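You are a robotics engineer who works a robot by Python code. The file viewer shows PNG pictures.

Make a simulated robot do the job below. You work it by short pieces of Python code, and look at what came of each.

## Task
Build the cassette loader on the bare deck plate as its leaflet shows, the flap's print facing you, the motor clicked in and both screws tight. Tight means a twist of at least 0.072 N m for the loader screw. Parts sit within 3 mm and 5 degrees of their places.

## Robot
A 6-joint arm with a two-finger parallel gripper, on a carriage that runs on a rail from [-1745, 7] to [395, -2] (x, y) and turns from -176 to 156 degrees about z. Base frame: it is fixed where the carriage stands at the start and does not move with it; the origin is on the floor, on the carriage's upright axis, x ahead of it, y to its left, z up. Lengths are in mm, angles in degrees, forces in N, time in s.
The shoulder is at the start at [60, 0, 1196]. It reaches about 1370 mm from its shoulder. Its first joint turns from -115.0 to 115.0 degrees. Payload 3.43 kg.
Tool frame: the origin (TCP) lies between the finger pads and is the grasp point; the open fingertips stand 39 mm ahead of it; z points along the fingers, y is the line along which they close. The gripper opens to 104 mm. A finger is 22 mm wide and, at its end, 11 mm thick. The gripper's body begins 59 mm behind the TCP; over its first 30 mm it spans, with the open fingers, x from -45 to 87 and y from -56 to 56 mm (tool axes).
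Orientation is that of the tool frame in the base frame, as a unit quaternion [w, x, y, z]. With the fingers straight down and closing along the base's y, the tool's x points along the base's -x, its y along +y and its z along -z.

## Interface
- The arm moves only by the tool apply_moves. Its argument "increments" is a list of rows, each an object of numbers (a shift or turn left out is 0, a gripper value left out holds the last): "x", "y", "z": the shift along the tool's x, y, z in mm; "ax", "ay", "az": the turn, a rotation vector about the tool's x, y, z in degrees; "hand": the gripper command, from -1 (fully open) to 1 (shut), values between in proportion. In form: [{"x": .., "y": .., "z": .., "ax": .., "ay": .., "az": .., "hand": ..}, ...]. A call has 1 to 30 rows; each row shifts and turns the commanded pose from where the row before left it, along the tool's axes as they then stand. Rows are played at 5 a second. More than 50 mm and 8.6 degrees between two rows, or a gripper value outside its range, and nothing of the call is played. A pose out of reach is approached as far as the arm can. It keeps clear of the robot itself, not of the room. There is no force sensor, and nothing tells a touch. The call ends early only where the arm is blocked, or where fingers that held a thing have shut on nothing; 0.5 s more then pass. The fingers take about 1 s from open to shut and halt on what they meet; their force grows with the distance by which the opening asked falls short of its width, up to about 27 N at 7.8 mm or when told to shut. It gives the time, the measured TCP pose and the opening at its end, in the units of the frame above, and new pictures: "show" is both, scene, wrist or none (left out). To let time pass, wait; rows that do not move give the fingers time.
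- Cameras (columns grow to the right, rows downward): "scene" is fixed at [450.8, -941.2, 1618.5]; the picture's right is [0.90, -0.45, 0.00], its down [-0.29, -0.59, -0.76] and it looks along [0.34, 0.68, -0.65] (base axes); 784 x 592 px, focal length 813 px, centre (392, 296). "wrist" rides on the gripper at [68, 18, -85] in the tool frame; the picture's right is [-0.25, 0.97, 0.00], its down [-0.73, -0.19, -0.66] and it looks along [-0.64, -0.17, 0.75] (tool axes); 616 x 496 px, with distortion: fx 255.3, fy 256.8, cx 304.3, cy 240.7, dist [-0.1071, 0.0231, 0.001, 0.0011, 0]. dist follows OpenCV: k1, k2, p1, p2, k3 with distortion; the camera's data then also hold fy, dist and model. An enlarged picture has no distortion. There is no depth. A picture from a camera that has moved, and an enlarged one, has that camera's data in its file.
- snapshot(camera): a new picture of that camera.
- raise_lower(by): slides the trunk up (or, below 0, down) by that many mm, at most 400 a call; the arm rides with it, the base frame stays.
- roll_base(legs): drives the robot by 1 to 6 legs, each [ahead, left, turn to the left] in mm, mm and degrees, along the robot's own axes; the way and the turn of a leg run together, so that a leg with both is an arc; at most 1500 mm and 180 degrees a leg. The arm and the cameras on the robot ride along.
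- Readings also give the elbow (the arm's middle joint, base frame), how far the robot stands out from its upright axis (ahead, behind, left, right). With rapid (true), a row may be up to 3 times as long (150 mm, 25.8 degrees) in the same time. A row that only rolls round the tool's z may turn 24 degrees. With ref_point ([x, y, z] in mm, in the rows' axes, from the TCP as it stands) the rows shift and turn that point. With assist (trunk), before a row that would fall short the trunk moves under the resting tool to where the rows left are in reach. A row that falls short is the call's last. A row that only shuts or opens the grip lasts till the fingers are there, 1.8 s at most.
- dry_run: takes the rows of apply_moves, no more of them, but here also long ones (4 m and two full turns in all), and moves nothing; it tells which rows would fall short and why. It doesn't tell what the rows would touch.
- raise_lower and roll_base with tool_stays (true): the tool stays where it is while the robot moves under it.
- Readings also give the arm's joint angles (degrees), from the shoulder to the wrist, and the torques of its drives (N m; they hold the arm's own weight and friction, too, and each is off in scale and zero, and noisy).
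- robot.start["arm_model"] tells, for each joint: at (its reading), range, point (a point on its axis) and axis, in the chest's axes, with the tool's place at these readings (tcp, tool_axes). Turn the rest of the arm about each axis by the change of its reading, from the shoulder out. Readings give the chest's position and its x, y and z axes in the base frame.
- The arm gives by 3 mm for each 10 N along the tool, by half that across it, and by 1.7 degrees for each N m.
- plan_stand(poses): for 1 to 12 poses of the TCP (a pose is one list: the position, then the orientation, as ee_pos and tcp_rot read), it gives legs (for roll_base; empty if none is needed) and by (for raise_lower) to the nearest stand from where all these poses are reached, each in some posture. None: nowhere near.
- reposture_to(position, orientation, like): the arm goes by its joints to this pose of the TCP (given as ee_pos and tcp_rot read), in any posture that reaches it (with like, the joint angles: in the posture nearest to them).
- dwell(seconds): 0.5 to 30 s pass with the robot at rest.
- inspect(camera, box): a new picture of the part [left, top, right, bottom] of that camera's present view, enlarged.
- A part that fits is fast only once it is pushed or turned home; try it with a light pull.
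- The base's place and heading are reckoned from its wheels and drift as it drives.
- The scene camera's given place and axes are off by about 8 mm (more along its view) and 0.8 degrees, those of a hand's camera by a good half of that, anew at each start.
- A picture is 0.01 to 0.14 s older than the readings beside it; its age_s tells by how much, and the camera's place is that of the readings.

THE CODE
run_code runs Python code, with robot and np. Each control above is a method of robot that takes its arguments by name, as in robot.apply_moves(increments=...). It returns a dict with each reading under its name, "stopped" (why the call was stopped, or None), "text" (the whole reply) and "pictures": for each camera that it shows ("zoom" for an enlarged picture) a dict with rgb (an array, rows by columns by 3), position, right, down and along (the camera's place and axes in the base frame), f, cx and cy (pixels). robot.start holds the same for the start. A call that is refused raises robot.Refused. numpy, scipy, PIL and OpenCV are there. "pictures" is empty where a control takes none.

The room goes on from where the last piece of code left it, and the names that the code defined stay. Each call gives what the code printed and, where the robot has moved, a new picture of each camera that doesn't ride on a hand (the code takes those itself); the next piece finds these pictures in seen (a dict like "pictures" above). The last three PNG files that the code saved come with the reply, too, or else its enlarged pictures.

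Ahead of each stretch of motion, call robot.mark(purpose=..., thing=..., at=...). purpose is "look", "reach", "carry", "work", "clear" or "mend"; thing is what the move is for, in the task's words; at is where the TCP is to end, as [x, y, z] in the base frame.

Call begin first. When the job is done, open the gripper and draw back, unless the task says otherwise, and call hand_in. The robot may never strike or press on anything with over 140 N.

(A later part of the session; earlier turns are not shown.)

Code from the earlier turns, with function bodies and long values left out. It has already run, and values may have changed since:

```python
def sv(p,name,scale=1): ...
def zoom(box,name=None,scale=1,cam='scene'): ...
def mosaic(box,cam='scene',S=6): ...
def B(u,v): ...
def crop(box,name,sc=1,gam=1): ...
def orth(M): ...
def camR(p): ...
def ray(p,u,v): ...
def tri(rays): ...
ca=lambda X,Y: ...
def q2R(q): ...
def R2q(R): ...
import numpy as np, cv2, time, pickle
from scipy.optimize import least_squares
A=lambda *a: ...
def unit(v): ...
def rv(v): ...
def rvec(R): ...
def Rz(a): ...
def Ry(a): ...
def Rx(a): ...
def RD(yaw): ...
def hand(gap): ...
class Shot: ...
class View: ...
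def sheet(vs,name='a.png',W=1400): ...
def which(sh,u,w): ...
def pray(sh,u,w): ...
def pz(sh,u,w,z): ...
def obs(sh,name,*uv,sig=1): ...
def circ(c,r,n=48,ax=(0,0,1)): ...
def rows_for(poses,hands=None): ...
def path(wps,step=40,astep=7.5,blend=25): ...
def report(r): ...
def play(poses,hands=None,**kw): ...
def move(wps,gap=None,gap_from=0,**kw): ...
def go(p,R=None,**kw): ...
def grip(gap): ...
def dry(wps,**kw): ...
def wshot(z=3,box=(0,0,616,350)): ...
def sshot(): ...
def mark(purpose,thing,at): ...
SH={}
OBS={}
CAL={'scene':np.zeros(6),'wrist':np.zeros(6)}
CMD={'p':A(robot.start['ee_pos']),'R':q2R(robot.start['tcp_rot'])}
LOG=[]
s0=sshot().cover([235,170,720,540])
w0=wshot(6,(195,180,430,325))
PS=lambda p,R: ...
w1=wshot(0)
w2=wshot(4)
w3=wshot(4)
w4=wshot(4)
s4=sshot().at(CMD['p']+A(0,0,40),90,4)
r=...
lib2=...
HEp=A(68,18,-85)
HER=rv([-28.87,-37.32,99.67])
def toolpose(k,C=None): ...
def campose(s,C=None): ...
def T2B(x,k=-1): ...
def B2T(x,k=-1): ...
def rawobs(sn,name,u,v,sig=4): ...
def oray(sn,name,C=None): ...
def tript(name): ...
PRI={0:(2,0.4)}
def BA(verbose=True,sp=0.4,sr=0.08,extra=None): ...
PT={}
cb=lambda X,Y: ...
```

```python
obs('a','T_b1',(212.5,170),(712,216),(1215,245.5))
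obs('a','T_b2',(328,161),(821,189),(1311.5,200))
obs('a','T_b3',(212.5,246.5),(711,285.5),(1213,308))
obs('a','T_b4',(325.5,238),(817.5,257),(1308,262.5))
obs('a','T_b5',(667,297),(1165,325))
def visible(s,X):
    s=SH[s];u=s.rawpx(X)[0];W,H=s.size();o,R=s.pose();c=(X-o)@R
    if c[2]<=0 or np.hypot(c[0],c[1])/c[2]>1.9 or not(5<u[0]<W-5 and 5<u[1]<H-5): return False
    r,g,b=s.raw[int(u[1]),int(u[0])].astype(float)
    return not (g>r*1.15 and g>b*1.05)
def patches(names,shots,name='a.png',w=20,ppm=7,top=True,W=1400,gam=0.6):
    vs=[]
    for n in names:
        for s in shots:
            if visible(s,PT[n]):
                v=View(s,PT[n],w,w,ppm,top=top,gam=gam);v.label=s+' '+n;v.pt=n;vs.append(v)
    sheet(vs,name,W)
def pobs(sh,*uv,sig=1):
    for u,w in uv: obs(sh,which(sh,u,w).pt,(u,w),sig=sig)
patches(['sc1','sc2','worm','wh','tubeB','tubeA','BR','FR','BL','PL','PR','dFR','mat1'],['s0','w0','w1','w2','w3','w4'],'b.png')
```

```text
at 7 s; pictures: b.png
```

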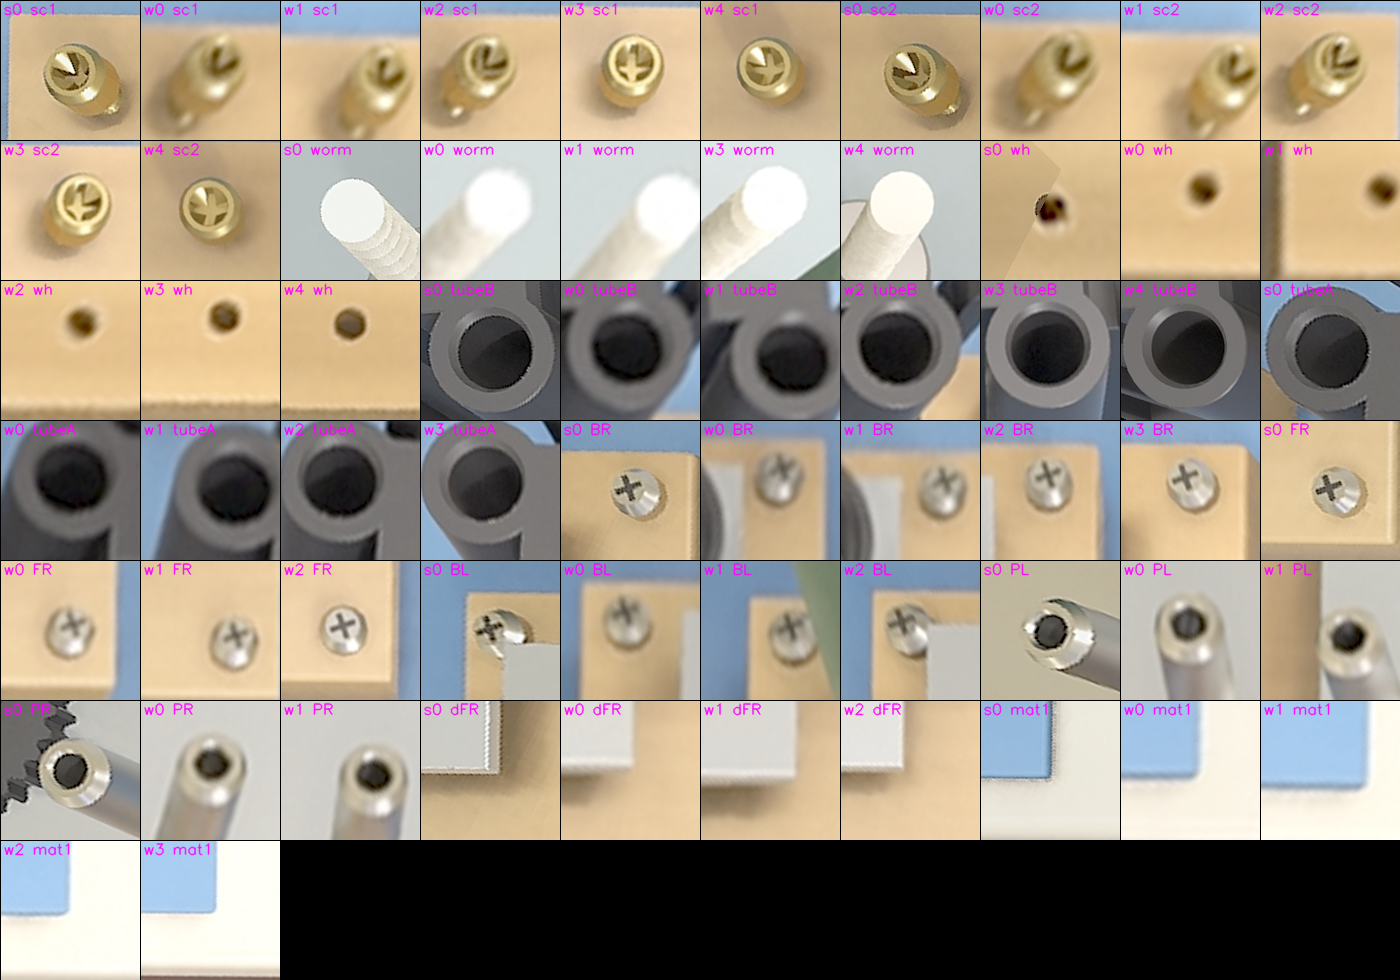

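```python
pobs('b',(70,69),(222,60),(386,70),(490,62),(633,63),(768,66),(909,69),(1072,58),(1237,70),(1339,61),
 (81,201),(210,207),(352,210),(499,200),(669,206),(776,198),(902,202),(1203,189),(1381,190),(81,323),(224,318),(350,324),
 (486,349),(632,341),(796,352),(898,340),(1047,345),(1183,344),(1324,345),(76,470),(238,480),(340,474),(483,476),
 (627,488),(783,470),(944,483),(1049,476),(1185,477),(1328,488),(73,625),(236,636),(343,625),(488,629),(626,609),(790,626),(901,625),
 (1050,632),(1188,623),(1348,636),(69,771),(212,763),(373,775),(490,769),(633,762),(796,774),(902,766),(1051,777),(1199,774),(1368,785),(69,913),(216,911))
pobs('b',(1051,209),sig=2)
BA(False)
w4.cover([170,140,440,330],6); s4.at(T2B((0,0,10)),50); s4.at(PT['worm']-A(0,0,25))
sheet([View('w4',T2B((8,-30,15)),50,70,7),View('w4',T2B((8,30,15)),50,70,7),View('s4',T2B((0,0,15)),100,70,7),View('w3',T2B((8,-52,15),3),50,70,7),View('w3',T2B((8,52,15),3),50,70,7),View('w4',T2B((24,-50,-60)),30,30,7),View('w4',T2B((24,50,-60)),30,30,7)])
print([(n,PT[n]) for n in PT if n[:2]=='T_'])
```

```text
cost 25.0 dof 104
scene [-4.44 -8.35 -1.88 -0.68  0.44 -0.63] +- [4.57 4.4  4.39 0.17 0.18 0.14]
wrist [ 2.03  3.71 -0.43  0.04 -0.13  0.13] +- [3.46 3.69 3.64 0.18 0.12 0.13]
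1 [ 0.12  0.14 -0.06  0.   -0.03  0.11] +- [0.4  0.4  0.39 0.06 0.07 0.07]
2 [-0.62 -0.88  0.28 -0.09  0.02 -0.08] +- [0.42 0.48 0.37 0.06 0.06 0.06]
3 [ 0.46  1.72 -0.11  0.01  0.01  0.01] +- [0.29 0.38 0.29 0.05 0.05 0.06]
4 [-0.01 -0.29 -0.09  0.06  0.   -0.04] +- [0.35 0.41 0.36 0.07 0.06 0.06]
big: [(('w3', 'tip'), 1.3)]
[('T_b1', array([  17.09,  -56.44, -101.57])), ('T_b2', array([ -13.  ,  -56.16, -101.07])), ('T_b3', array([ 17.2 , -56.72, -77.32])), ('T_b4', array([-12.83, -56.54, -77.  ])), ('T_b5', array([ 26.47, -48.32, -68.15]))]
at 7 s; pictures: a.png
```

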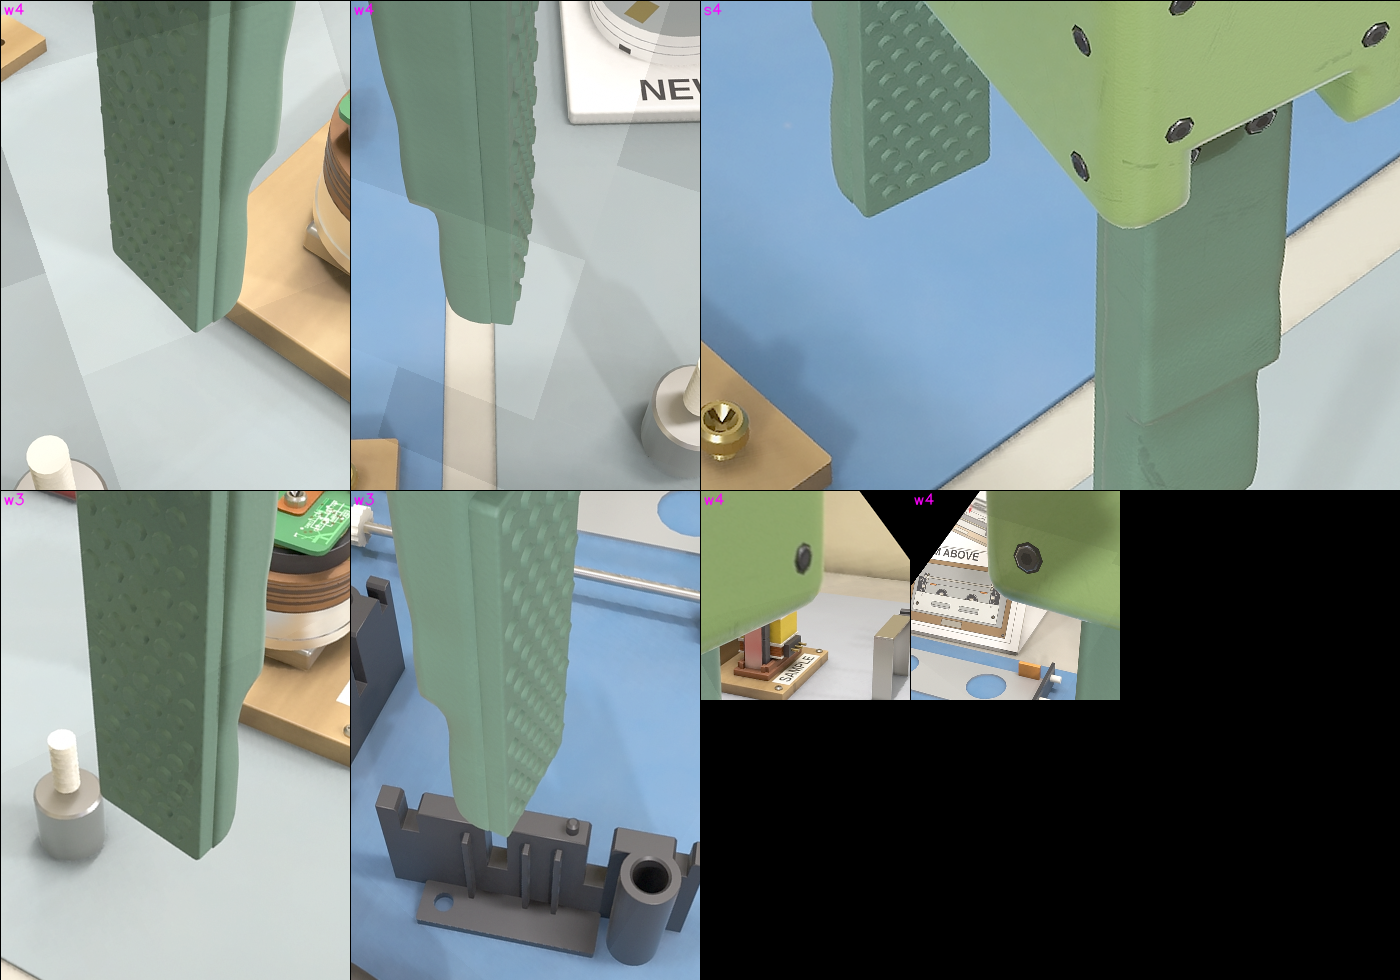

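```python
obs('a','T_f4pp',(512,323),(868,216));obs('a','T_f4mp',(990,159));obs('a','T_f4pm',(196,332));obs('a','T_f4mm',(112,250))
obs('a','T_f3pm',(198,859));obs('a','T_f3mm',(101,795));obs('a','T_f3pp',(507,836));obs('a','T_f3mp',(563,742))
obs('a','T_b5',(803,558),(1079,166));obs('a','T_b6',(1028,558))
sg={'p':1,'m':-1}
for k,g in ((3,103.9),(4,60.3)):
    for a in 'pm':
        for b in 'pm': PT['T_f%d%s%s'%(k,a,b)]=A(11*sg[a],g/2*sg[b],39)
PT['T_b6']=PT['T_b5']*A(1,-1,1)
def EX(P):
    o=[]
    w=np.mean([P[n][0]*sg[n[4]] for n in P if n[:3]=='T_f']);e=np.mean([P[n][1]*sg[n[5]]-{'3':103.9,'4':60.3}[n[3]]/2 for n in P if n[:3]=='T_f'])
    for k,g in ((3,103.9),(4,60.3)):
        z=np.mean([P[n][2] for n in P if n[:4]=='T_f%d'%k])
        if k==3: o.append([(z-39)/0.7])
        for a in 'pm':
            for b in 'pm': o.append((P['T_f%d%s%s'%(k,a,b)]-A(w*sg[a],(g/2+e)*sg[b],z))/0.1)
    o.append([(w-10.8)/0.5,e/0.5]);o.append((P['T_b6']-P['T_b5']*A(1,-1,1))/0.1)
    o.append((P['T_b1']-P['T_b2']*A(-1,1,1))/0.2);o.append((P['T_b3']-P['T_b4']*A(-1,1,1))/0.2)
    o.append(A([P[a][2]-P[b][2] for a,b in (('FR','BR'),('BL','BR'),('PL','PR'),('tubeA','tubeB'),('sc1','sc2'))])/0.3)
    return np.concatenate(o)
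lib2=lib2.replace("if cnt[n]>=2]","if cnt[n]>=2 or n[:3] in('T_f','T_b')]").replace("return L['p']+n[:3],rv(n[3:])@L['R']","return A(L['r']['ee_pos'])+n[:3],rv(n[3:])@L.setdefault('Rm',q2R(L['r']['tcp_rot']))").replace('sp=0.4','sp=0.7').replace('extra=None','extra=EX')
open('lib2.py','w').write(lib2);exec(lib2)
for k in range(5): CAL.pop(k,None)
BA(sp=1.5)
for s in (w0,w1,w2,w3,w4):
    L=LOG[s.stop];ee=A(L['r']['ee_pos']);Rc=s.R0@HER.T
    print(s.stop,'cmd',L['p']-ee,rvec(L['R']@L['Rm'].T),'cam',s.p0-Rc@HEp-ee,rvec(Rc@L['Rm'].T))
```

```text
cost 19.0 dof 140
scene [ 0.78 -9.13  1.82 -0.86  0.44 -0.31] +- [1.76 1.86 2.16 0.07 0.11 0.1 ]
wrist [ 0.76  3.04 -2.11  0.16 -0.16 -0.27] +- [0.37 0.24 0.89 0.07 0.11 0.09]
0 [-0.73 -0.57 -0.53 -0.19  0.02 -0.06] +- [1.45 1.4  1.45 0.1  0.14 0.08]
1 [ 0.06 -0.82 -0.6  -0.07  0.    0.01] +- [1.13 1.12 1.14 0.07 0.07 0.06]
2 [-0.11 -0.1   0.85 -0.    0.02 -0.05] +- [0.77 0.8  0.79 0.06 0.05 0.05]
3 [0.23 0.7  0.28 0.05 0.03 0.02] +- [0.83 0.84 0.85 0.05 0.05 0.05]
4 [ 0.2   0.83 -0.28  0.06 -0.04 -0.01] +- [0.96 1.01 0.96 0.06 0.06 0.06]
big: [(('w3', 'tip'), 1.2)]
sc1 [ 843.14 -418.91  795.82] 6 [1.06 0.95 1.38]
sc2 [ 843.03 -446.72  795.87] 6 [1.07 0.97 1.38]
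worm [ 854.73 -541.26  832.71] 5 [1.09 1.07 1.36]
wh [1012.23 -662.64  788.2 ] 6 [1.49 1.38 1.67]
tubeB [ 825.52 -376.16  834.17] 6 [1.  0.9 1.3]
tubeA [ 900.35 -244.81  834.08] 5 [1.13 0.94 1.31]
BR [ 916.43 -187.33  796.  ] 5 [1.24 0.99 1.38]
tip [ 758.72 -434.13  786.46] 4 [1.1  1.06 1.62]
mat1 [ 731.48 -472.65  780.88] 5 [1.   0.96 1.38]
FR [ 756.79 -187.05  795.99] 4 [1.01 0.91 1.37]
BL [917.03 104.31 795.96] 4 [1.46 1.42 1.42]
PL [798.33  75.79 852.14] 3 [1.25 1.27 1.34]
PR [ 797.82 -151.93  852.19] 3 [1.06 0.94 1.32]
dFR [ 774.06 -179.98  801.12] 4 [1.04 0.92 1.36]
dFL [774.86  95.76 800.92] 2 [1.53 2.26 2.16]
T_b1 [  14.96  -55.47 -102.34] 3 [0.13 0.62 1.04]
T_b2 [ -14.99  -55.44 -102.32] 3 [0.14 0.63 1.03]
T_b3 [ 15.01 -55.76 -78.01] 3 [0.13 0.57 1.  ]
T_b4 [-14.96 -55.71 -78.03] 3 [0.14 0.58 0.99]
T_b5 [ 24.17 -46.87 -68.2 ] 3 [0.26 0.28 0.85]
T_f4pp [10.57 30.97 31.04] 2 [0.11 0.21 0.74]
T_f4mp [-10.61  30.92  31.08] 1 [0.12 0.24 0.74]
T_f4pm [ 10.65 -30.98  31.06] 1 [0.12 0.22 0.74]
T_f4mm [-10.64 -30.91  31.06] 1 [0.12 0.22 0.74]
T_f3pm [ 10.63 -52.77  39.07] 1 [0.12 0.24 0.7 ]
T_f3mm [-10.6  -52.72  39.1 ] 1 [0.12 0.24 0.7 ]
T_f3pp [10.61 52.79 39.06] 1 [0.12 0.23 0.7 ]
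T_f3mp [-10.63  52.72  39.08] 1 [0.12 0.23 0.7 ]
T_b6 [ 24.16  46.86 -68.2 ] 1 [0.28 0.29 0.85]
0 cmd [0. 0. 0.] [0. 0. 0.] cam [-0.15 -1.43  0.88] [-0.13 -0.02 -0.05]
1 cmd [0. 0. 0.] [0. 0. 0.] cam [ 1.47 -2.14  0.39] [-0.   -0.07  0.03]
2 cmd [0.9 1.5 0.4] [ 0.11 -0.01  0.1 ] cam [-0.79 -1.31  3.16] [0.07 0.05 0.01]
3 cmd [-1.1 -0.8  0.3] [ 0.11 -0.01  0.1 ] cam [ 0.59 -1.1   2.22] [0.04 0.01 0.05]
4 cmd [-1.3  1.4 -0.8] [-0.01 -0.11  0.1 ] cam [ 0.77 -1.55 -0.16] [ 0.    0.02 -0.02]
at 7 s; pictures: none, as the robot has not moved
```

```python
BA(False,sp=0.6)
print({n:PT[n] for n in ('worm','PL','PR','dFR','mat1','tubeA','tubeB')})
ztip=lambda g:20+0.183*g
m=PT['worm'];vs=[]
for s in ('s0','w4','w3'):
    v=View(s,m-A(0,0,27),40,66,7)
    for z,r in ((m[2],4.5),(781,12),(808,12)): v.dots(circ((m[0],m[1],z),r,24))
    vs.append(v)
vs.append(View('s0',(890,-160,806),75,66,7))
vs+=[View(s,(895,-158,811),50,70,7,top=True) for s in ('s0','w3','w0','w1')]
sheet(vs)
```

```text
cost 20.5 dof 140
scene [-0.05 -9.66  2.45 -0.87  0.43 -0.35] +- [1.48 1.24 1.76 0.07 0.1  0.09]
wrist [ 0.81  3.17 -2.2   0.19 -0.16 -0.22] +- [0.33 0.21 0.87 0.06 0.09 0.07]
1 [-0.02 -0.22 -0.23 -0.08  0.02 -0.  ] +- [0.55 0.56 0.57 0.06 0.06 0.05]
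2 [-0.12 -0.16  0.59 -0.02  0.01 -0.05] +- [0.39 0.41 0.42 0.05 0.05 0.05]
3 [0.15 0.27 0.11 0.06 0.03 0.02] +- [0.36 0.37 0.4  0.05 0.05 0.05]
4 [ 0.07  0.17 -0.39  0.07 -0.05 -0.02] +- [0.45 0.46 0.47 0.06 0.06 0.06]
big: [(('w3', 'tip'), 1.3)]
{'worm': array([ 854.63, -541.96,  832.46]), 'PL': array([798.66,  75.83, 851.66]), 'PR': array([ 798.01, -152.09,  851.72]), 'dFR': array([ 774.19, -180.19,  800.64]), 'mat1': array([ 731.32, -473.17,  780.5 ]), 'tubeA': array([ 900.55, -245.19,  833.68]), 'tubeB': array([ 825.55, -376.62,  833.79])}
at 7 s; pictures: a.png
```

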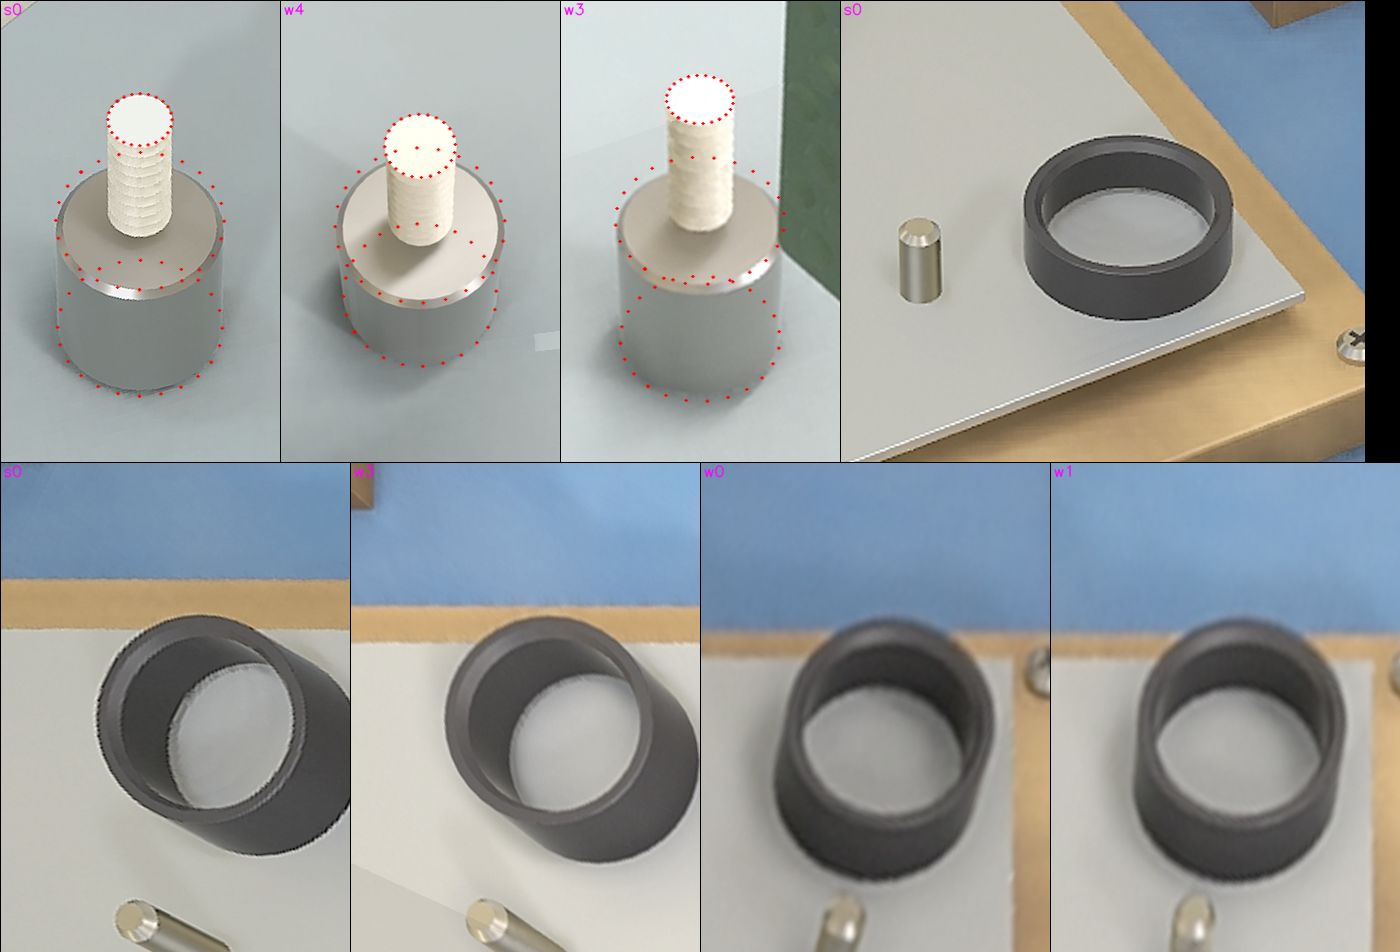

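```python
obs('a','ring',(201.5,719.5),(549.5,720.5),(891,722),(1242,721));obs('a','pinR',(134,917),(485,917))
for n in('ring','pinR'): PT[n],e=tript(n);print(n,PT[n],e)
mark('reach','motor',(854.6,-542,819.5))
move([((854.0,-541.3,885),None),((854.0,-541.3,819.3),None,25)],gap=40)
w=wshot(0);s=sshot()
for x in (w,s): x.at(m-A(0,0,27),30)
sheet([View(x,m-A(0,0,27),70,60,6).dots(circ((m[0],m[1],806.5),11,24)).dots(circ(m,4.5,12)) for x in (w,s)])
print(B2T(m))
```

```text
ring [ 893.93 -160.57  809.88] [0.11, 0.04, 0.01, 0.13]
pinR [ 864.65 -152.79  811.62] [0.03, 0.03]
stop 5 t 8.9 ee [854.7, -540.7, 819.2] d [ 0.7  0.6 -0.1] dR [-0.11  0.01 -0.1 ] gap 40.4  
   q [20.2, 69.7, 0.0, 77.0, 0.1, 33.4, -23.4] tau [-1.36, -69.83, -0.18, -11.04, 0.07, -0.03, -0.07] chest [-0.2, 0.7, 1195.2]
[ -0.16  -1.28 -13.25]
at 9 s; pictures: scene, a.png
```

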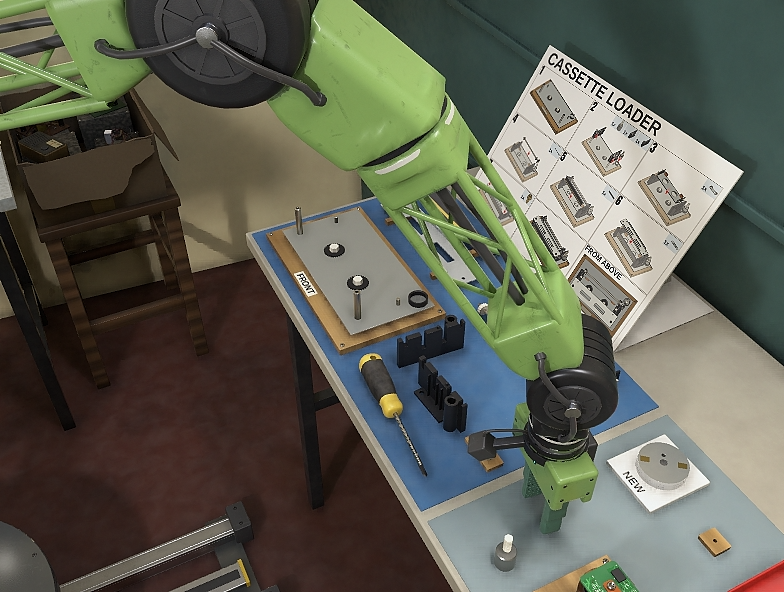

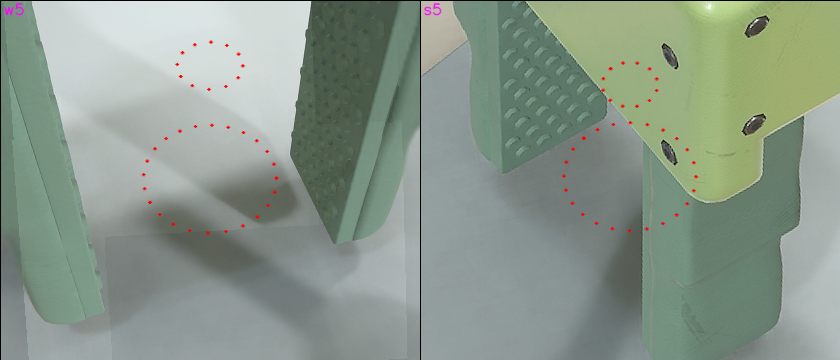

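```python
o,R=s.pose();d=R@A((509-392)/813.3,(538-296)/813.3,1);m=o+d*(832.5-o[2])/d[2];print(m)
s.at(m-A(0,0,27),40); w.cover((0,0,616,350),3)
vs=[View(x,m-A(0,0,27),70,80,6) for x in (w,s)]
for v in vs: v.dots(circ((m[0],m[1],780.5),12,24)).dots(circ(m,4.5,12))
sheet(vs)
sv(np.hstack([w.raw,np.abs(s.raw.astype(int)-s0.raw)[96:].clip(0,85)*3]),'b.png')
```

```text
[ 783.67 -575.04  832.5 ]
at 9 s; pictures: a.png, b.png
```

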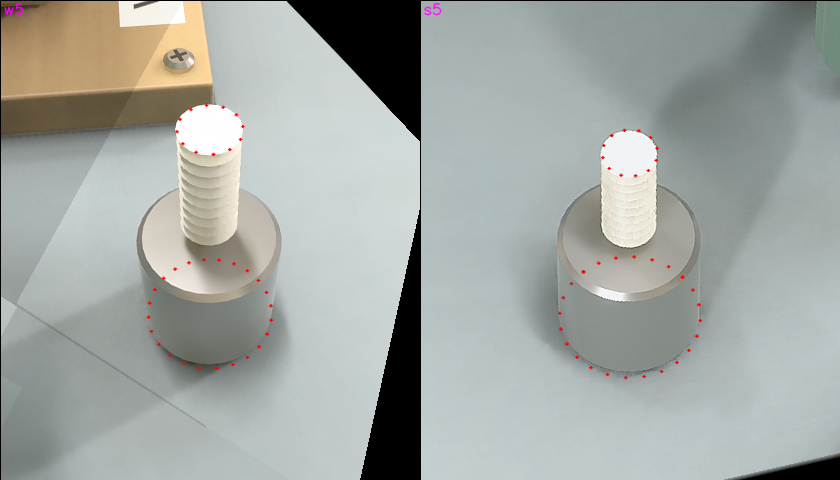

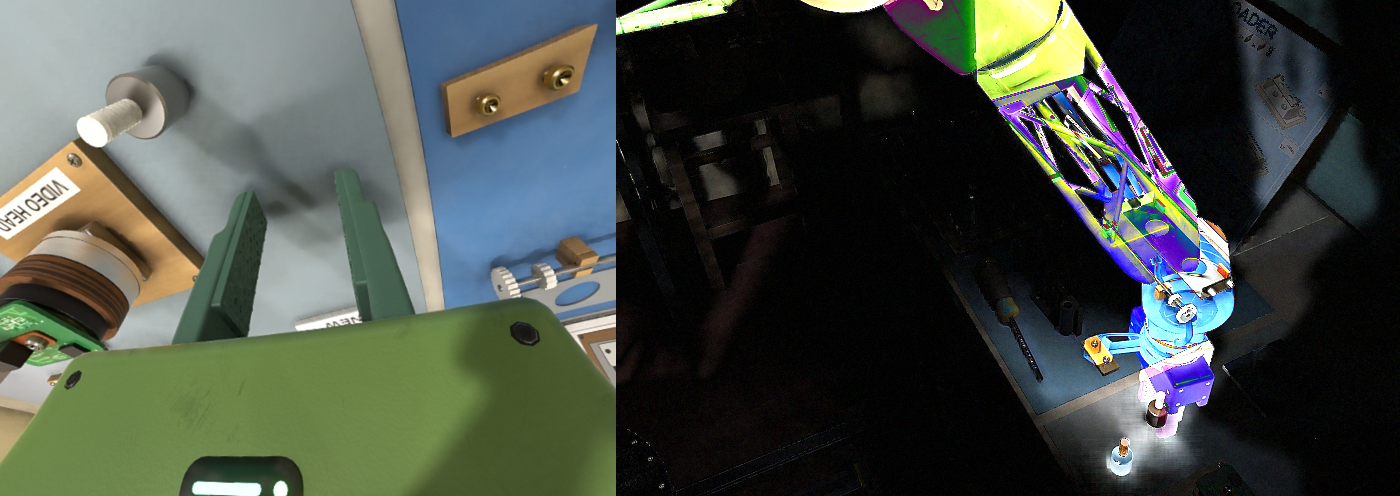

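```python
obs('a','worm2',(209.5,129.5),(629,153));m,e=tript('worm2');print(m,e)
mark('reach','motor',(m[0],m[1],819.3))
def turn_base(a,stay=False):
    old=LOG[-1]['r'];r=robot.roll_base(legs=[[0,0,a]],tool_stays=stay)
    if not stay:
        h=lambda r:np.degrees(np.arctan2(r['chest axes'][0][1],r['chest axes'][0][0]))
        Q=Rz(h(r)-h(old));CMD['p']=Q@CMD['p'];CMD['R']=Q@CMD['R']
    report(r);print(r['robot x, y, heading'],r['chest axes'][0])
    if r['stopped']: raise RuntimeError('stopped')
def resync(pos=True,rot=False):
    r=LOG[-1]['r']
    if pos: CMD['p']=A(r['ee_pos'])
    if rot: CMD['R']=q2R(r['tcp_rot'])
turn_base(-5,True)
resync()
move([((826,m[1],821),RD(-3),30),((m[0],m[1],819.3),RD(0),20)],gap=50)
w=wshot(0);s=sshot()
for x in (w,s): x.at(m-A(0,0,27),30)
sheet([View(x,m-A(0,0,27),70,60,6).dots(circ((m[0],m[1],806.5),11,24)).dots(circ(m,4.5,12)) for x in (w,s)])
print(B2T(m))
```

```text
[ 783.65 -574.95  832.48] [0.1, 0.1]
stop 6 t 10.4 ee [856.5, -540.4, 817.6] d [ 2.5  0.9 -1.7] dR [-0.11  0.01  0.02] gap 40.4  
   q [14.9, 69.6, 0.0, 77.2, -0.2, 33.2, -23.1] tau [-0.14, -70.35, 0.52, -11.23, -0.03, 0.13, -0.03] chest [0.0, 0.5, 1195.2]
[0.1, -3.5, -18.3] [0.9496, -0.3133, -0.0001]
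stop 7 t 11.7 ee [783.1, -574.9, 821.0] d [-0.55  0.05  1.7 ] dR [-0.11 -0.23  0.11] gap 50.5  
   q [19.2, 67.3, 0.0, 84.4, 0.1, 28.1, -37.7] tau [-0.77, -68.64, 0.1, -10.57, -0.04, 0.1, -0.05] chest [-0.1, 0.6, 1195.2]
[ -0.59  -0.08 -11.48]
at 12 s; pictures: scene, a.png
```

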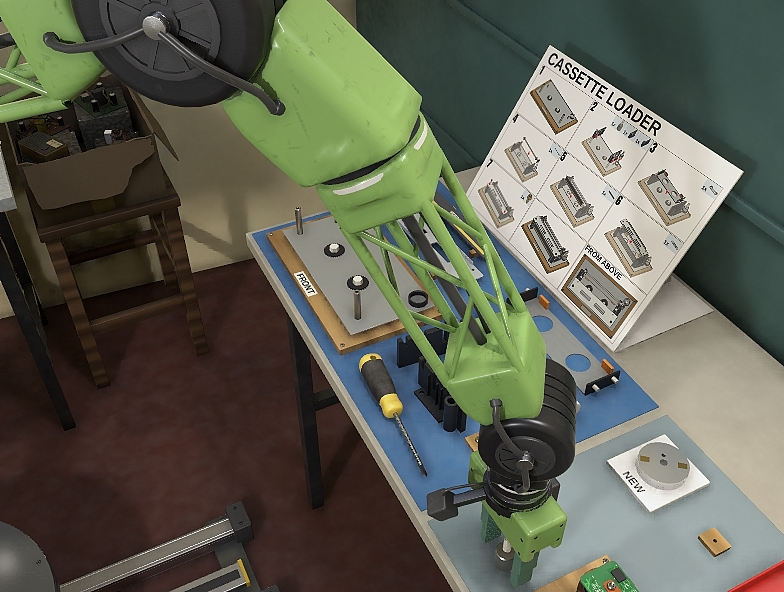

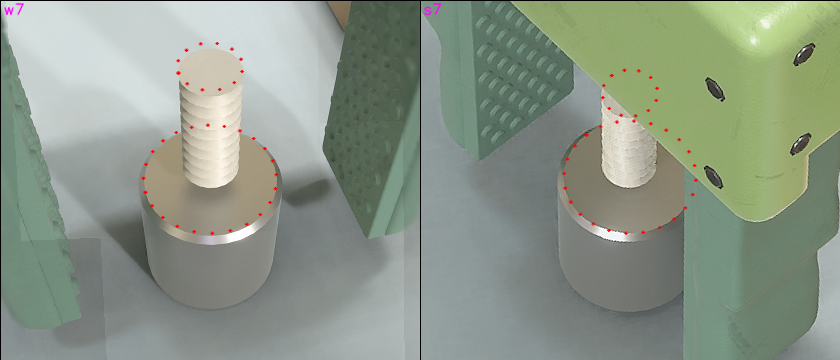

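```python
CMD['p']=A(783.3,-574.9,821.1)
go((783.6,-574.9,819.3),gap=34)
r=grip(0)
assert 18<r['finger_gap']<27
mark('carry','motor',(893.9,-160.6,839.5))
go((795,-550,905))
turn_base(8)
move([((893.9,-175,895),RD(0)),((893.9,-160.6,856),RD(0),25)])
w=wshot(4);s=sshot()
for x in (w,s): x.at(PT['ring']+A(0,0,15),35)
s.at(T2B((0,-55,-90)),25)
vs=[View(x,PT['ring']+A(0,0,20),60,70,8) for x in (w,s)]
for v in vs: v.dots(circ(PT['ring'],15,24)).dots(T2B(circ((0,0,38.8),12,24)),(0,255,0)).dots(T2B(circ((0,0,-13.2),4.5,12)),(0,255,0))
sheet(vs)
```

```text
stop 8 t 12.4 ee [782.4, -575.2, 819.3] d [-1.2 -0.3  0. ] dR [-0.11 -0.23  0.11] gap 34.2  
   q [19.3, 67.5, 0.0, 84.2, 0.1, 28.1, -37.7] tau [-0.71, -68.94, -0.08, -10.68, 0.01, -0.04, -0.03] chest [-0.1, 0.6, 1195.2]
stop 9 t 13.2 ee [782.4, -575.3, 819.1] d [-1.2 -0.4 -0.2] dR [-0.11 -0.23  0.11] gap 24.1  
   q [19.3, 67.5, 0.0, 84.2, 0.1, 28.1, -37.7] tau [-1.04, -68.86, -0.1, -11.0, 0.06, 0.13, -0.11] chest [0.0, 0.6, 1195.2]
stop 10 t 14.4 ee [795.2, -551.1, 902.3] d [ 0.2 -1.1 -2.7] dR [0.   0.11 0.  ] gap 24.1  
   q [17.5, 61.6, 0.0, 86.7, -0.2, 31.9, -35.7] tau [-0.28, -66.44, 0.27, -11.18, 0.2, 0.11, -0.06] chest [-0.1, 0.7, 1195.2]
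stop 11 t 15.5 ee [863.4, -434.7, 901.5] d [-1.02 -1.91 -3.5 ] dR [0.11 0.01 0.07] gap 24.1  
   q [17.6, 61.6, 0.0, 86.7, -0.1, 31.9, -35.9] tau [-2.22, -67.66, 0.21, -11.52, 0.02, -0.02, -0.03] chest [-0.1, 0.8, 1195.2]
[-0.1, 2.5, -10.3] [0.9842, -0.1769, 0.0]
stop 12 t 17.9 ee [895.0, -165.1, 850.3] d [ 1.1 -4.5 -5.7] dR [0.   0.23 0.  ] gap 24.1  
   q [0.2, 62.4, 0.0, 95.5, -0.2, 22.4, -10.2] tau [-0.46, -66.55, 0.0, -8.51, 0.15, 0.08, -0.03] chest [0.2, 0.8, 1195.2]
at 18 s; pictures: scene, a.png
```

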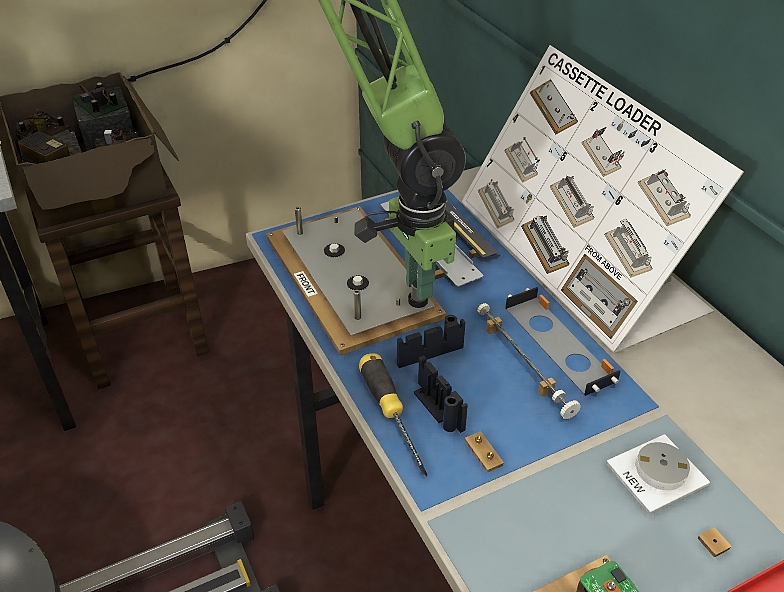

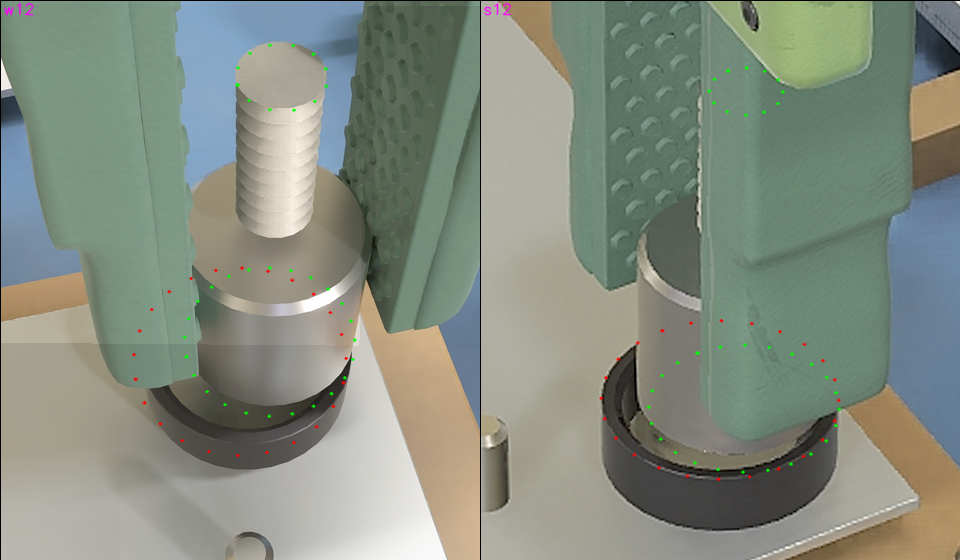

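```python
lib3=r'''
BODY={}
def bodyinit():
    for sy in (1,-1):
        for sx in (1,-1):
            for z in (-102.3,-78.0):
                n={(-1,1,-102.3):'T_b1',(-1,-1,-102.3):'T_b2',(-1,1,-78.0):'T_b3',(-1,-1,-78.0):'T_b4'}.get((sy,sx,z),'T_by%d_%d_%d'%(sy,sx,z));BODY[n]=(A(15*sx,55.6*sy,z),A(0,sy,0))
            for z in (-68.2,-93.0):
                n={(-1,1,-68.2):'T_b5',(1,1,-68.2):'T_b6'}.get((sy,sx,z),'T_bx%d_%d_%d'%(sy,sx,z));BODY[n]=(A(24.2*sx,46.9*sy,z),A(sx,0,0))
def autobody(s,fetch=True):
    s=SH[s] if isinstance(s,str) else s
    o,R=s.pose();p,Q=toolpose(s.stop);found=[]
    if fetch and s.stop==len(LOG)-1: s.at(T2B((0,0,-85)),62)
    for n,(x,nn) in BODY.items():
        X=T2B(PT.get(n,x),s.stop)
        if unit(o-X)@(Q@nn)<0.25: continue
        v=View(s,X,18,18,6,gam=1);im=v.clean.astype(float)
        g=cv2.GaussianBlur((im[...,1]-im[...,2]).astype(np.float32),(0,0),0.8);bg=np.median(g)
        if bg<35: continue
        k,lab,st,cen=cv2.connectedComponentsWithStats((g<bg*0.5).astype(np.uint8))
        c=[i for i in range(1,k) if 80<st[i,4]<700 and st[i,0]>0 and st[i,1]>0 and st[i,0]+st[i,2]<108 and st[i,1]+st[i,3]<108 and max(st[i,2:4])<34]
        if len(c)==1: OBS[(s.name,n)]=(v.dirc(*(cen[c[0]]+.5)),0.7);found.append(n)
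    return found
def fitstop(k=-1,sp=2,sr=0.15):
    k=k%len(LOG);keys=[q for q in OBS if SH[q[0]].stop==k and q[1] in PT and (SH[q[0]].cam=='wrist')!=q[1].startswith('T_')]
    def res(x,det=False):
        C=dict(CAL);C[k]=x;o_=[x/([sp]*3+[sr]*3)];E=[]
        for q in keys:
            o,d=oray(*q,C);e=np.cross(PT[q[1]]-o,d);E.append(round(float(np.linalg.norm(e)),1))
            o_.append(e/(OBS[q][1]*np.hypot(0.2,np.linalg.norm(PT[q[1]]-o)*(0.00015 if SH[q[0]].cam=='scene' else 0.0007))))
        return E if det else np.concatenate(o_)
    r=least_squares(res,CAL.get(k,np.zeros(6)),loss='soft_l1',f_scale=2);CAL[k]=r.x;p,R=toolpose(k)
    print('fit',k,'true',p,'-read',r.x,'-cmd',p-LOG[k]['p'],rvec(R@LOG[k]['R'].T),'sd',np.sqrt(np.diag(np.linalg.inv(r.jac.T@r.jac)))[:3],'res',res(r.x,True))
def sync(rot=True):
    p,R=toolpose(-1);CMD['p']=p
    if rot: CMD['R']=R
'''
open('lib3.py','w').write(lib3);exec(lib3);bodyinit()
for sn in ('s2','s3','s4','s5','s7','s12'): print(sn,autobody(sn))
print(tript('T_bx-1_1_-93'))
for sn in ('w5','w7','w12'):
    x=SH[sn];L=LOG[x.stop];ee=A(L['r']['ee_pos']);Rc=x.R0@HER.T
    print(x.stop,'cmd',L['p']-ee,'cam',x.p0-Rc@HEp-ee,rvec(Rc@L['Rm'].T))
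fitstop(12)
def s0pt(n,uv,z):
    o,R=s0.pose();d=R@A((uv[0]-392)/813.3,(uv[1]-296)/813.3,1);PT[n]=o+d*(z-o[2])/d[2]
s0pt('pinL',ca(583,191),811.6);s0pt('FL',ca(115,312),795.6);s0pt('dBR',ca(1294,833),800.7)
cc=lambda X,Y:(370+X/9,180+Y/9)
s0pt('tpR',cc(839,885),793);s0pt('tpR2',cc(927,807),793);s0pt('tpL',cc(199,220),793);s0pt('tpL2',cc(336,210),793)
s0pt('hubR',ca(741,638),815);s0pt('hubL',ca(571,404),815)
patches(['pinR','pinL','FL','dBR','tpR','tpR2','tpL','tpL2','hubR','hubL','dFL'],['s0','w1','w2','w3','w12'],'a.png')
patches(['sc1','sc2','PL','PR','FR','BR','BL','dFR','tubeA','tubeB','mat1'],['w5','w12'],'b.png')
```

```text
s2 ['T_b1', 'T_b3', 'T_b2', 'T_b4']
s3 ['T_b1', 'T_b3', 'T_b2', 'T_b4']
s4 ['T_b1', 'T_b3', 'T_b5', 'T_bx-1_1_-93', 'T_b2', 'T_b4']
s5 ['T_b1', 'T_b3', 'T_b5', 'T_bx-1_1_-93', 'T_b2', 'T_b4']
s7 ['T_b1', 'T_b3', 'T_b5', 'T_bx-1_1_-93', 'T_b2', 'T_b4']
s12 ['T_b1', 'T_b3', 'T_b5', 'T_bx-1_1_-93', 'T_b2', 'T_b4']
(array([ 25.83, -48.63, -95.18]), [0.41, 1.03, 1.06, 1.25])
5 cmd [-0.7 -0.6  0.1] cam [ 0.92 -1.66  0.85] [ 0.1   0.04 -0.  ]
7 cmd [ 0.55 -0.05 -1.7 ] cam [-0.42 -1.34  2.84] [-0.01  0.06  0.  ]
12 cmd [-1.1  4.5  5.7] cam [-0.39  1.55  2.38] [-0.09  0.07  0.16]
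fit 12 true [ 893.51 -164.22  851.16] -read [-1.49  0.88  0.86 -0.05 -0.02  0.05] -cmd [-0.39 -3.62 -4.84] [-0.05  0.21  0.05] sd [0.8  1.29 1.21] res [0.1, 0.1, 0.3, 0.1, 0.1]
at 18 s; pictures: a.png, b.png
```

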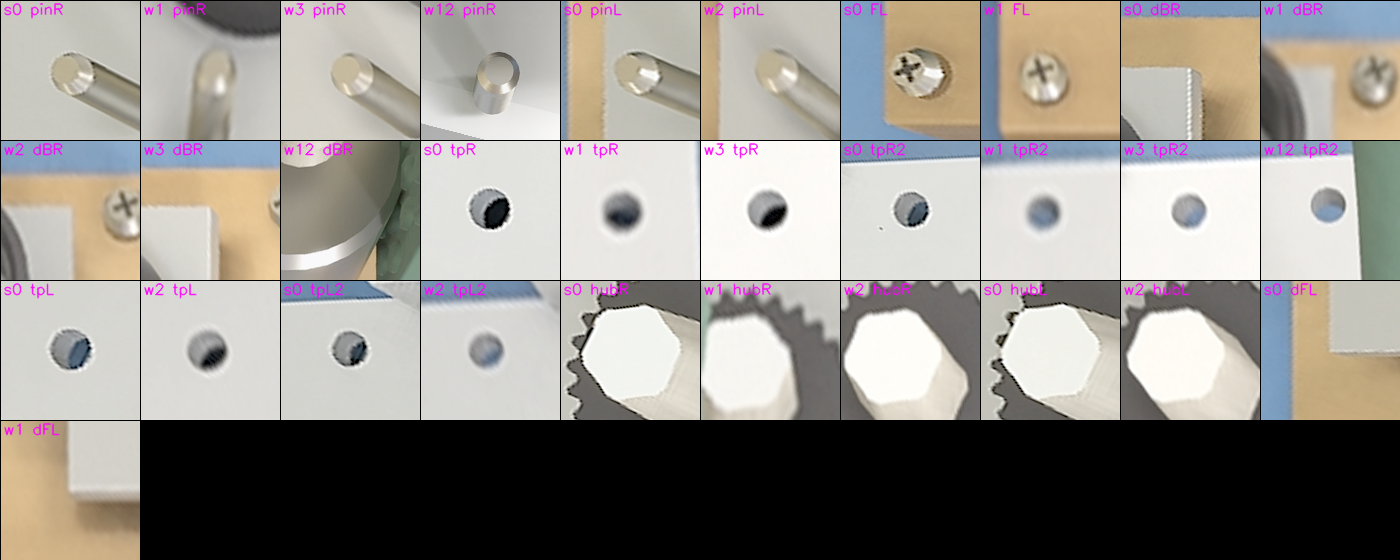

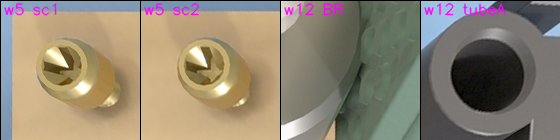

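```python
pobs('a',(69,72),(216,66),(349,71),(498.5,68),(633,69),(773,68),(906,69),(1044,72),(1191,68),(1335,65),(72,208),(211,207),(489,209),(622,213),(768,210),(910,209),(1044,214),(1189,211),(1328,205),(71,350),(207,351),(350,349),(486,350),(631,353),(893,356),(1051,351),(1175,356),(1329,351),(69,490))
pobs('b',(61,62),(202,63),(484,64))
for k in range(5,30): PRI[k]=(1.5,0.12)
BA(False,sp=1.0)
print({n:PT[n] for n in ('ring','pinR','pinL','PL','PR','tpR','tpL','hubR','tubeA','tubeB','sc1','dBR')}); print(toolpose(12)[0])
vs=[View(x,PT['ring']+A(0,0,20),60,70,8) for x in (w,s)]
for v in vs: v.dots(circ(PT['ring'],15,24)).dots(T2B(circ((0,0,38.0),12,24)),(0,255,0)).dots(T2B(circ((0,0,12.8),11,24)),(0,255,0)).dots(T2B(circ((0,0,-13.2),4.5,12)),(0,255,0))
sheet(vs);sv(w.raw[:380],'b.png')
```

```text
cost 26.1 dof 213
scene [  0.21 -10.06   3.41  -0.88   0.46  -0.34] +- [1.36 1.28 1.73 0.06 0.09 0.08]
wrist [ 0.85  3.17 -2.3   0.18 -0.15 -0.24] +- [0.25 0.19 0.84 0.06 0.08 0.07]
4 [ 0.34  0.28 -0.47  0.05 -0.07 -0.04] +- [0.56 0.56 0.59 0.05 0.05 0.06]
5 [-0.25 -0.55 -0.99  0.01 -0.01  0.03] +- [0.72 0.76 0.98 0.08 0.09 0.08]
7 [ 0.35  0.11  0.44 -0.01  0.    0.01] +- [0.78 0.79 1.2  0.11 0.11 0.11]
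12 [-2.03  0.76  1.25  0.01  0.11  0.07] +- [0.68 0.64 0.65 0.1  0.08 0.1 ]
big: [(('w3', 'tip'), 1.2)]
{'ring': array([ 894.02, -160.48,  810.02]), 'pinR': array([ 863.82, -153.93,  813.29]), 'pinL': array([865.09,  77.01, 812.2 ]), 'PL': array([798.65,  75.91, 852.  ]), 'PR': array([ 798.05, -152.02,  852.04]), 'tpR': array([ 987.3 , -136.57,  792.33]), 'tpL': array([977.33,  91.05, 792.21]), 'hubR': array([830.14, -83.48, 811.51]), 'tubeA': array([ 900.98, -244.9 ,  833.6 ]), 'tubeB': array([ 825.79, -376.49,  833.77]), 'sc1': array([ 843.42, -419.36,  795.41]), 'dBR': array([ 911.75, -180.53,  801.15])}
[ 892.97 -164.34  851.55]
at 18 s; pictures: a.png, b.png
```

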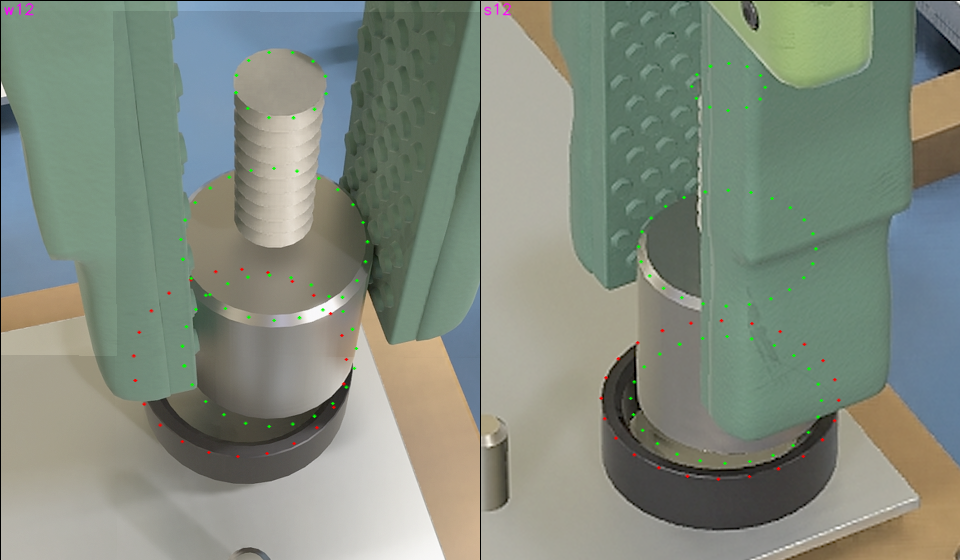

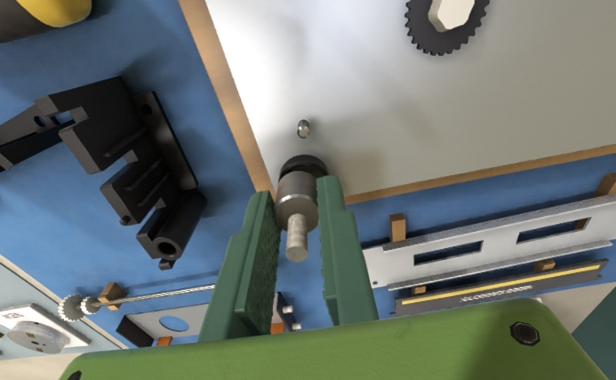

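```python
sync()
go((894.0,-160.5,849.0),RD(0))
w=wshot(0);s=sshot();autobody(s)
for x in (w,s): x.at(PT['ring']+A(0,0,5),22)
for n in ('pinR','tubeA','tpR2','tpL','tpL2'): w.at(PT[n])
fitstop()
vs=[View(x,PT['ring']+A(0,0,3),45,35,10) for x in (w,s)]
for v in vs: v.dots(circ(PT['ring'],15,24)).dots(T2B(circ((0,0,36.8),12,24)),(0,255,0))
sheet(vs);patches(('pinR','tubeA','tpR2','tpL','tpL2'),[w.name],'b.png')
```

```text
stop 13 t 18.6 ee [894.7, -159.2, 849.7] d [0.7 1.3 0.7] dR [-0.34 -0.11  0.11] gap 24.1  
   q [-0.1, 62.4, 0.0, 95.8, -0.5, 21.5, -9.6] tau [-0.94, -64.53, -0.07, -8.81, 0.09, 0.2, -0.03] chest [-0.3, 0.7, 1195.2]
fit 13 true [ 893.86 -159.14  849.41] -read [-0.84  0.06 -0.29 -0.02 -0.07  0.02] -cmd [-0.14  1.36  0.41] [-0.36 -0.18  0.13] sd [0.76 1.23 1.15] res [0.1, 0.0, 0.1, 0.0, 0.1, 0.1]
at 19 s; pictures: scene, a.png, b.png
```

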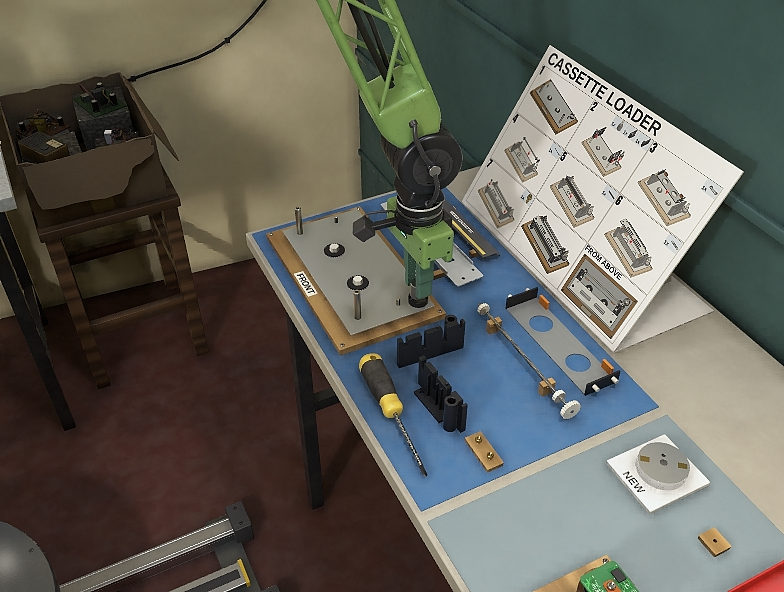

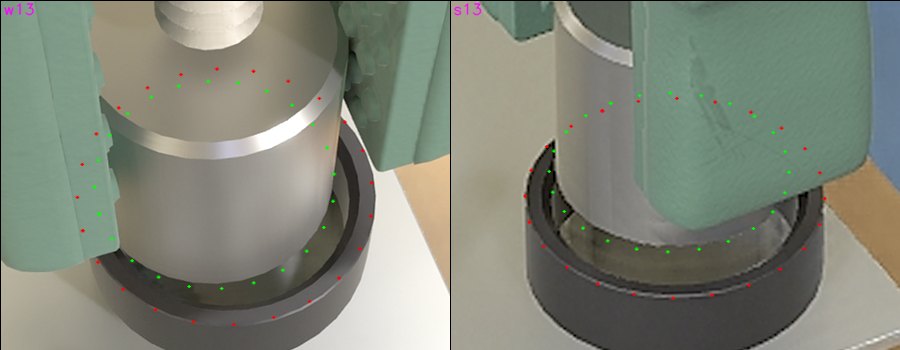

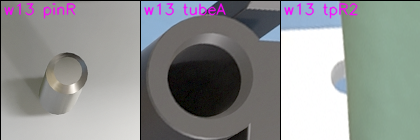

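```python
pobs('b',(67,70),(200,77));fitstop();sync(False)
mark('work','motor',(894,-160.5,839))
move([((894,-160.4,848),None,3),((894,-160.4,836),None,3)])
def look(X,rad=25,fit=True):
    global w,s
    w=wshot(0);s=sshot()
    for x in (w,s):
        for Y in np.atleast_2d(X): x.at(Y,rad)
    if fit: autobody(s);fitstop()
look(PT['ring']+A(0,0,10),30)
def mview():
    vs=[View(x,PT['ring']+A(0,0,17),45,55,8) for x in (w,s)]
    for v in vs: v.dots(circ(PT['ring'],15,24)).dots(circ((*PT['ring'][:2],801+26),11,24)).dots(T2B(circ((0,0,-13.2),4.5,12)),(0,255,0))
    sheet(vs)
mview()
```

```text
fit 13 true [ 893.74 -159.62  849.95] -read [-0.96 -0.42  0.25 -0.   -0.21  0.08] -cmd [-0.26  0.88  0.95] [-0.35 -0.33  0.19] sd [0.19 0.15 0.34] res [0.1, 0.0, 0.1, 0.0, 0.0, 0.0, 0.2, 0.5]
stop 14 t 19.9 ee [894.7, -159.3, 839.2] d [0.7 1.1 3.2] dR [-0.34 -0.11  0.  ] gap 24.1  
   q [-0.1, 63.2, 0.0, 95.5, -0.7, 21.1, -9.5] tau [-4.36, -60.87, -0.05, -7.41, 0.46, -0.37, -0.01] chest [-0.4, 0.7, 1195.3]
fit 14 true [ 893.71 -159.88  838.2 ] -read [-0.99 -0.58 -1.   -0.01 -0.03  0.01] -cmd [-0.29  0.52  2.2 ] [-0.35 -0.14  0.01] sd [0.77 1.25 1.19] res [0.0, 0.0, 0.1, 0.0, 0.0, 0.0]
at 20 s; pictures: scene, a.png
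```

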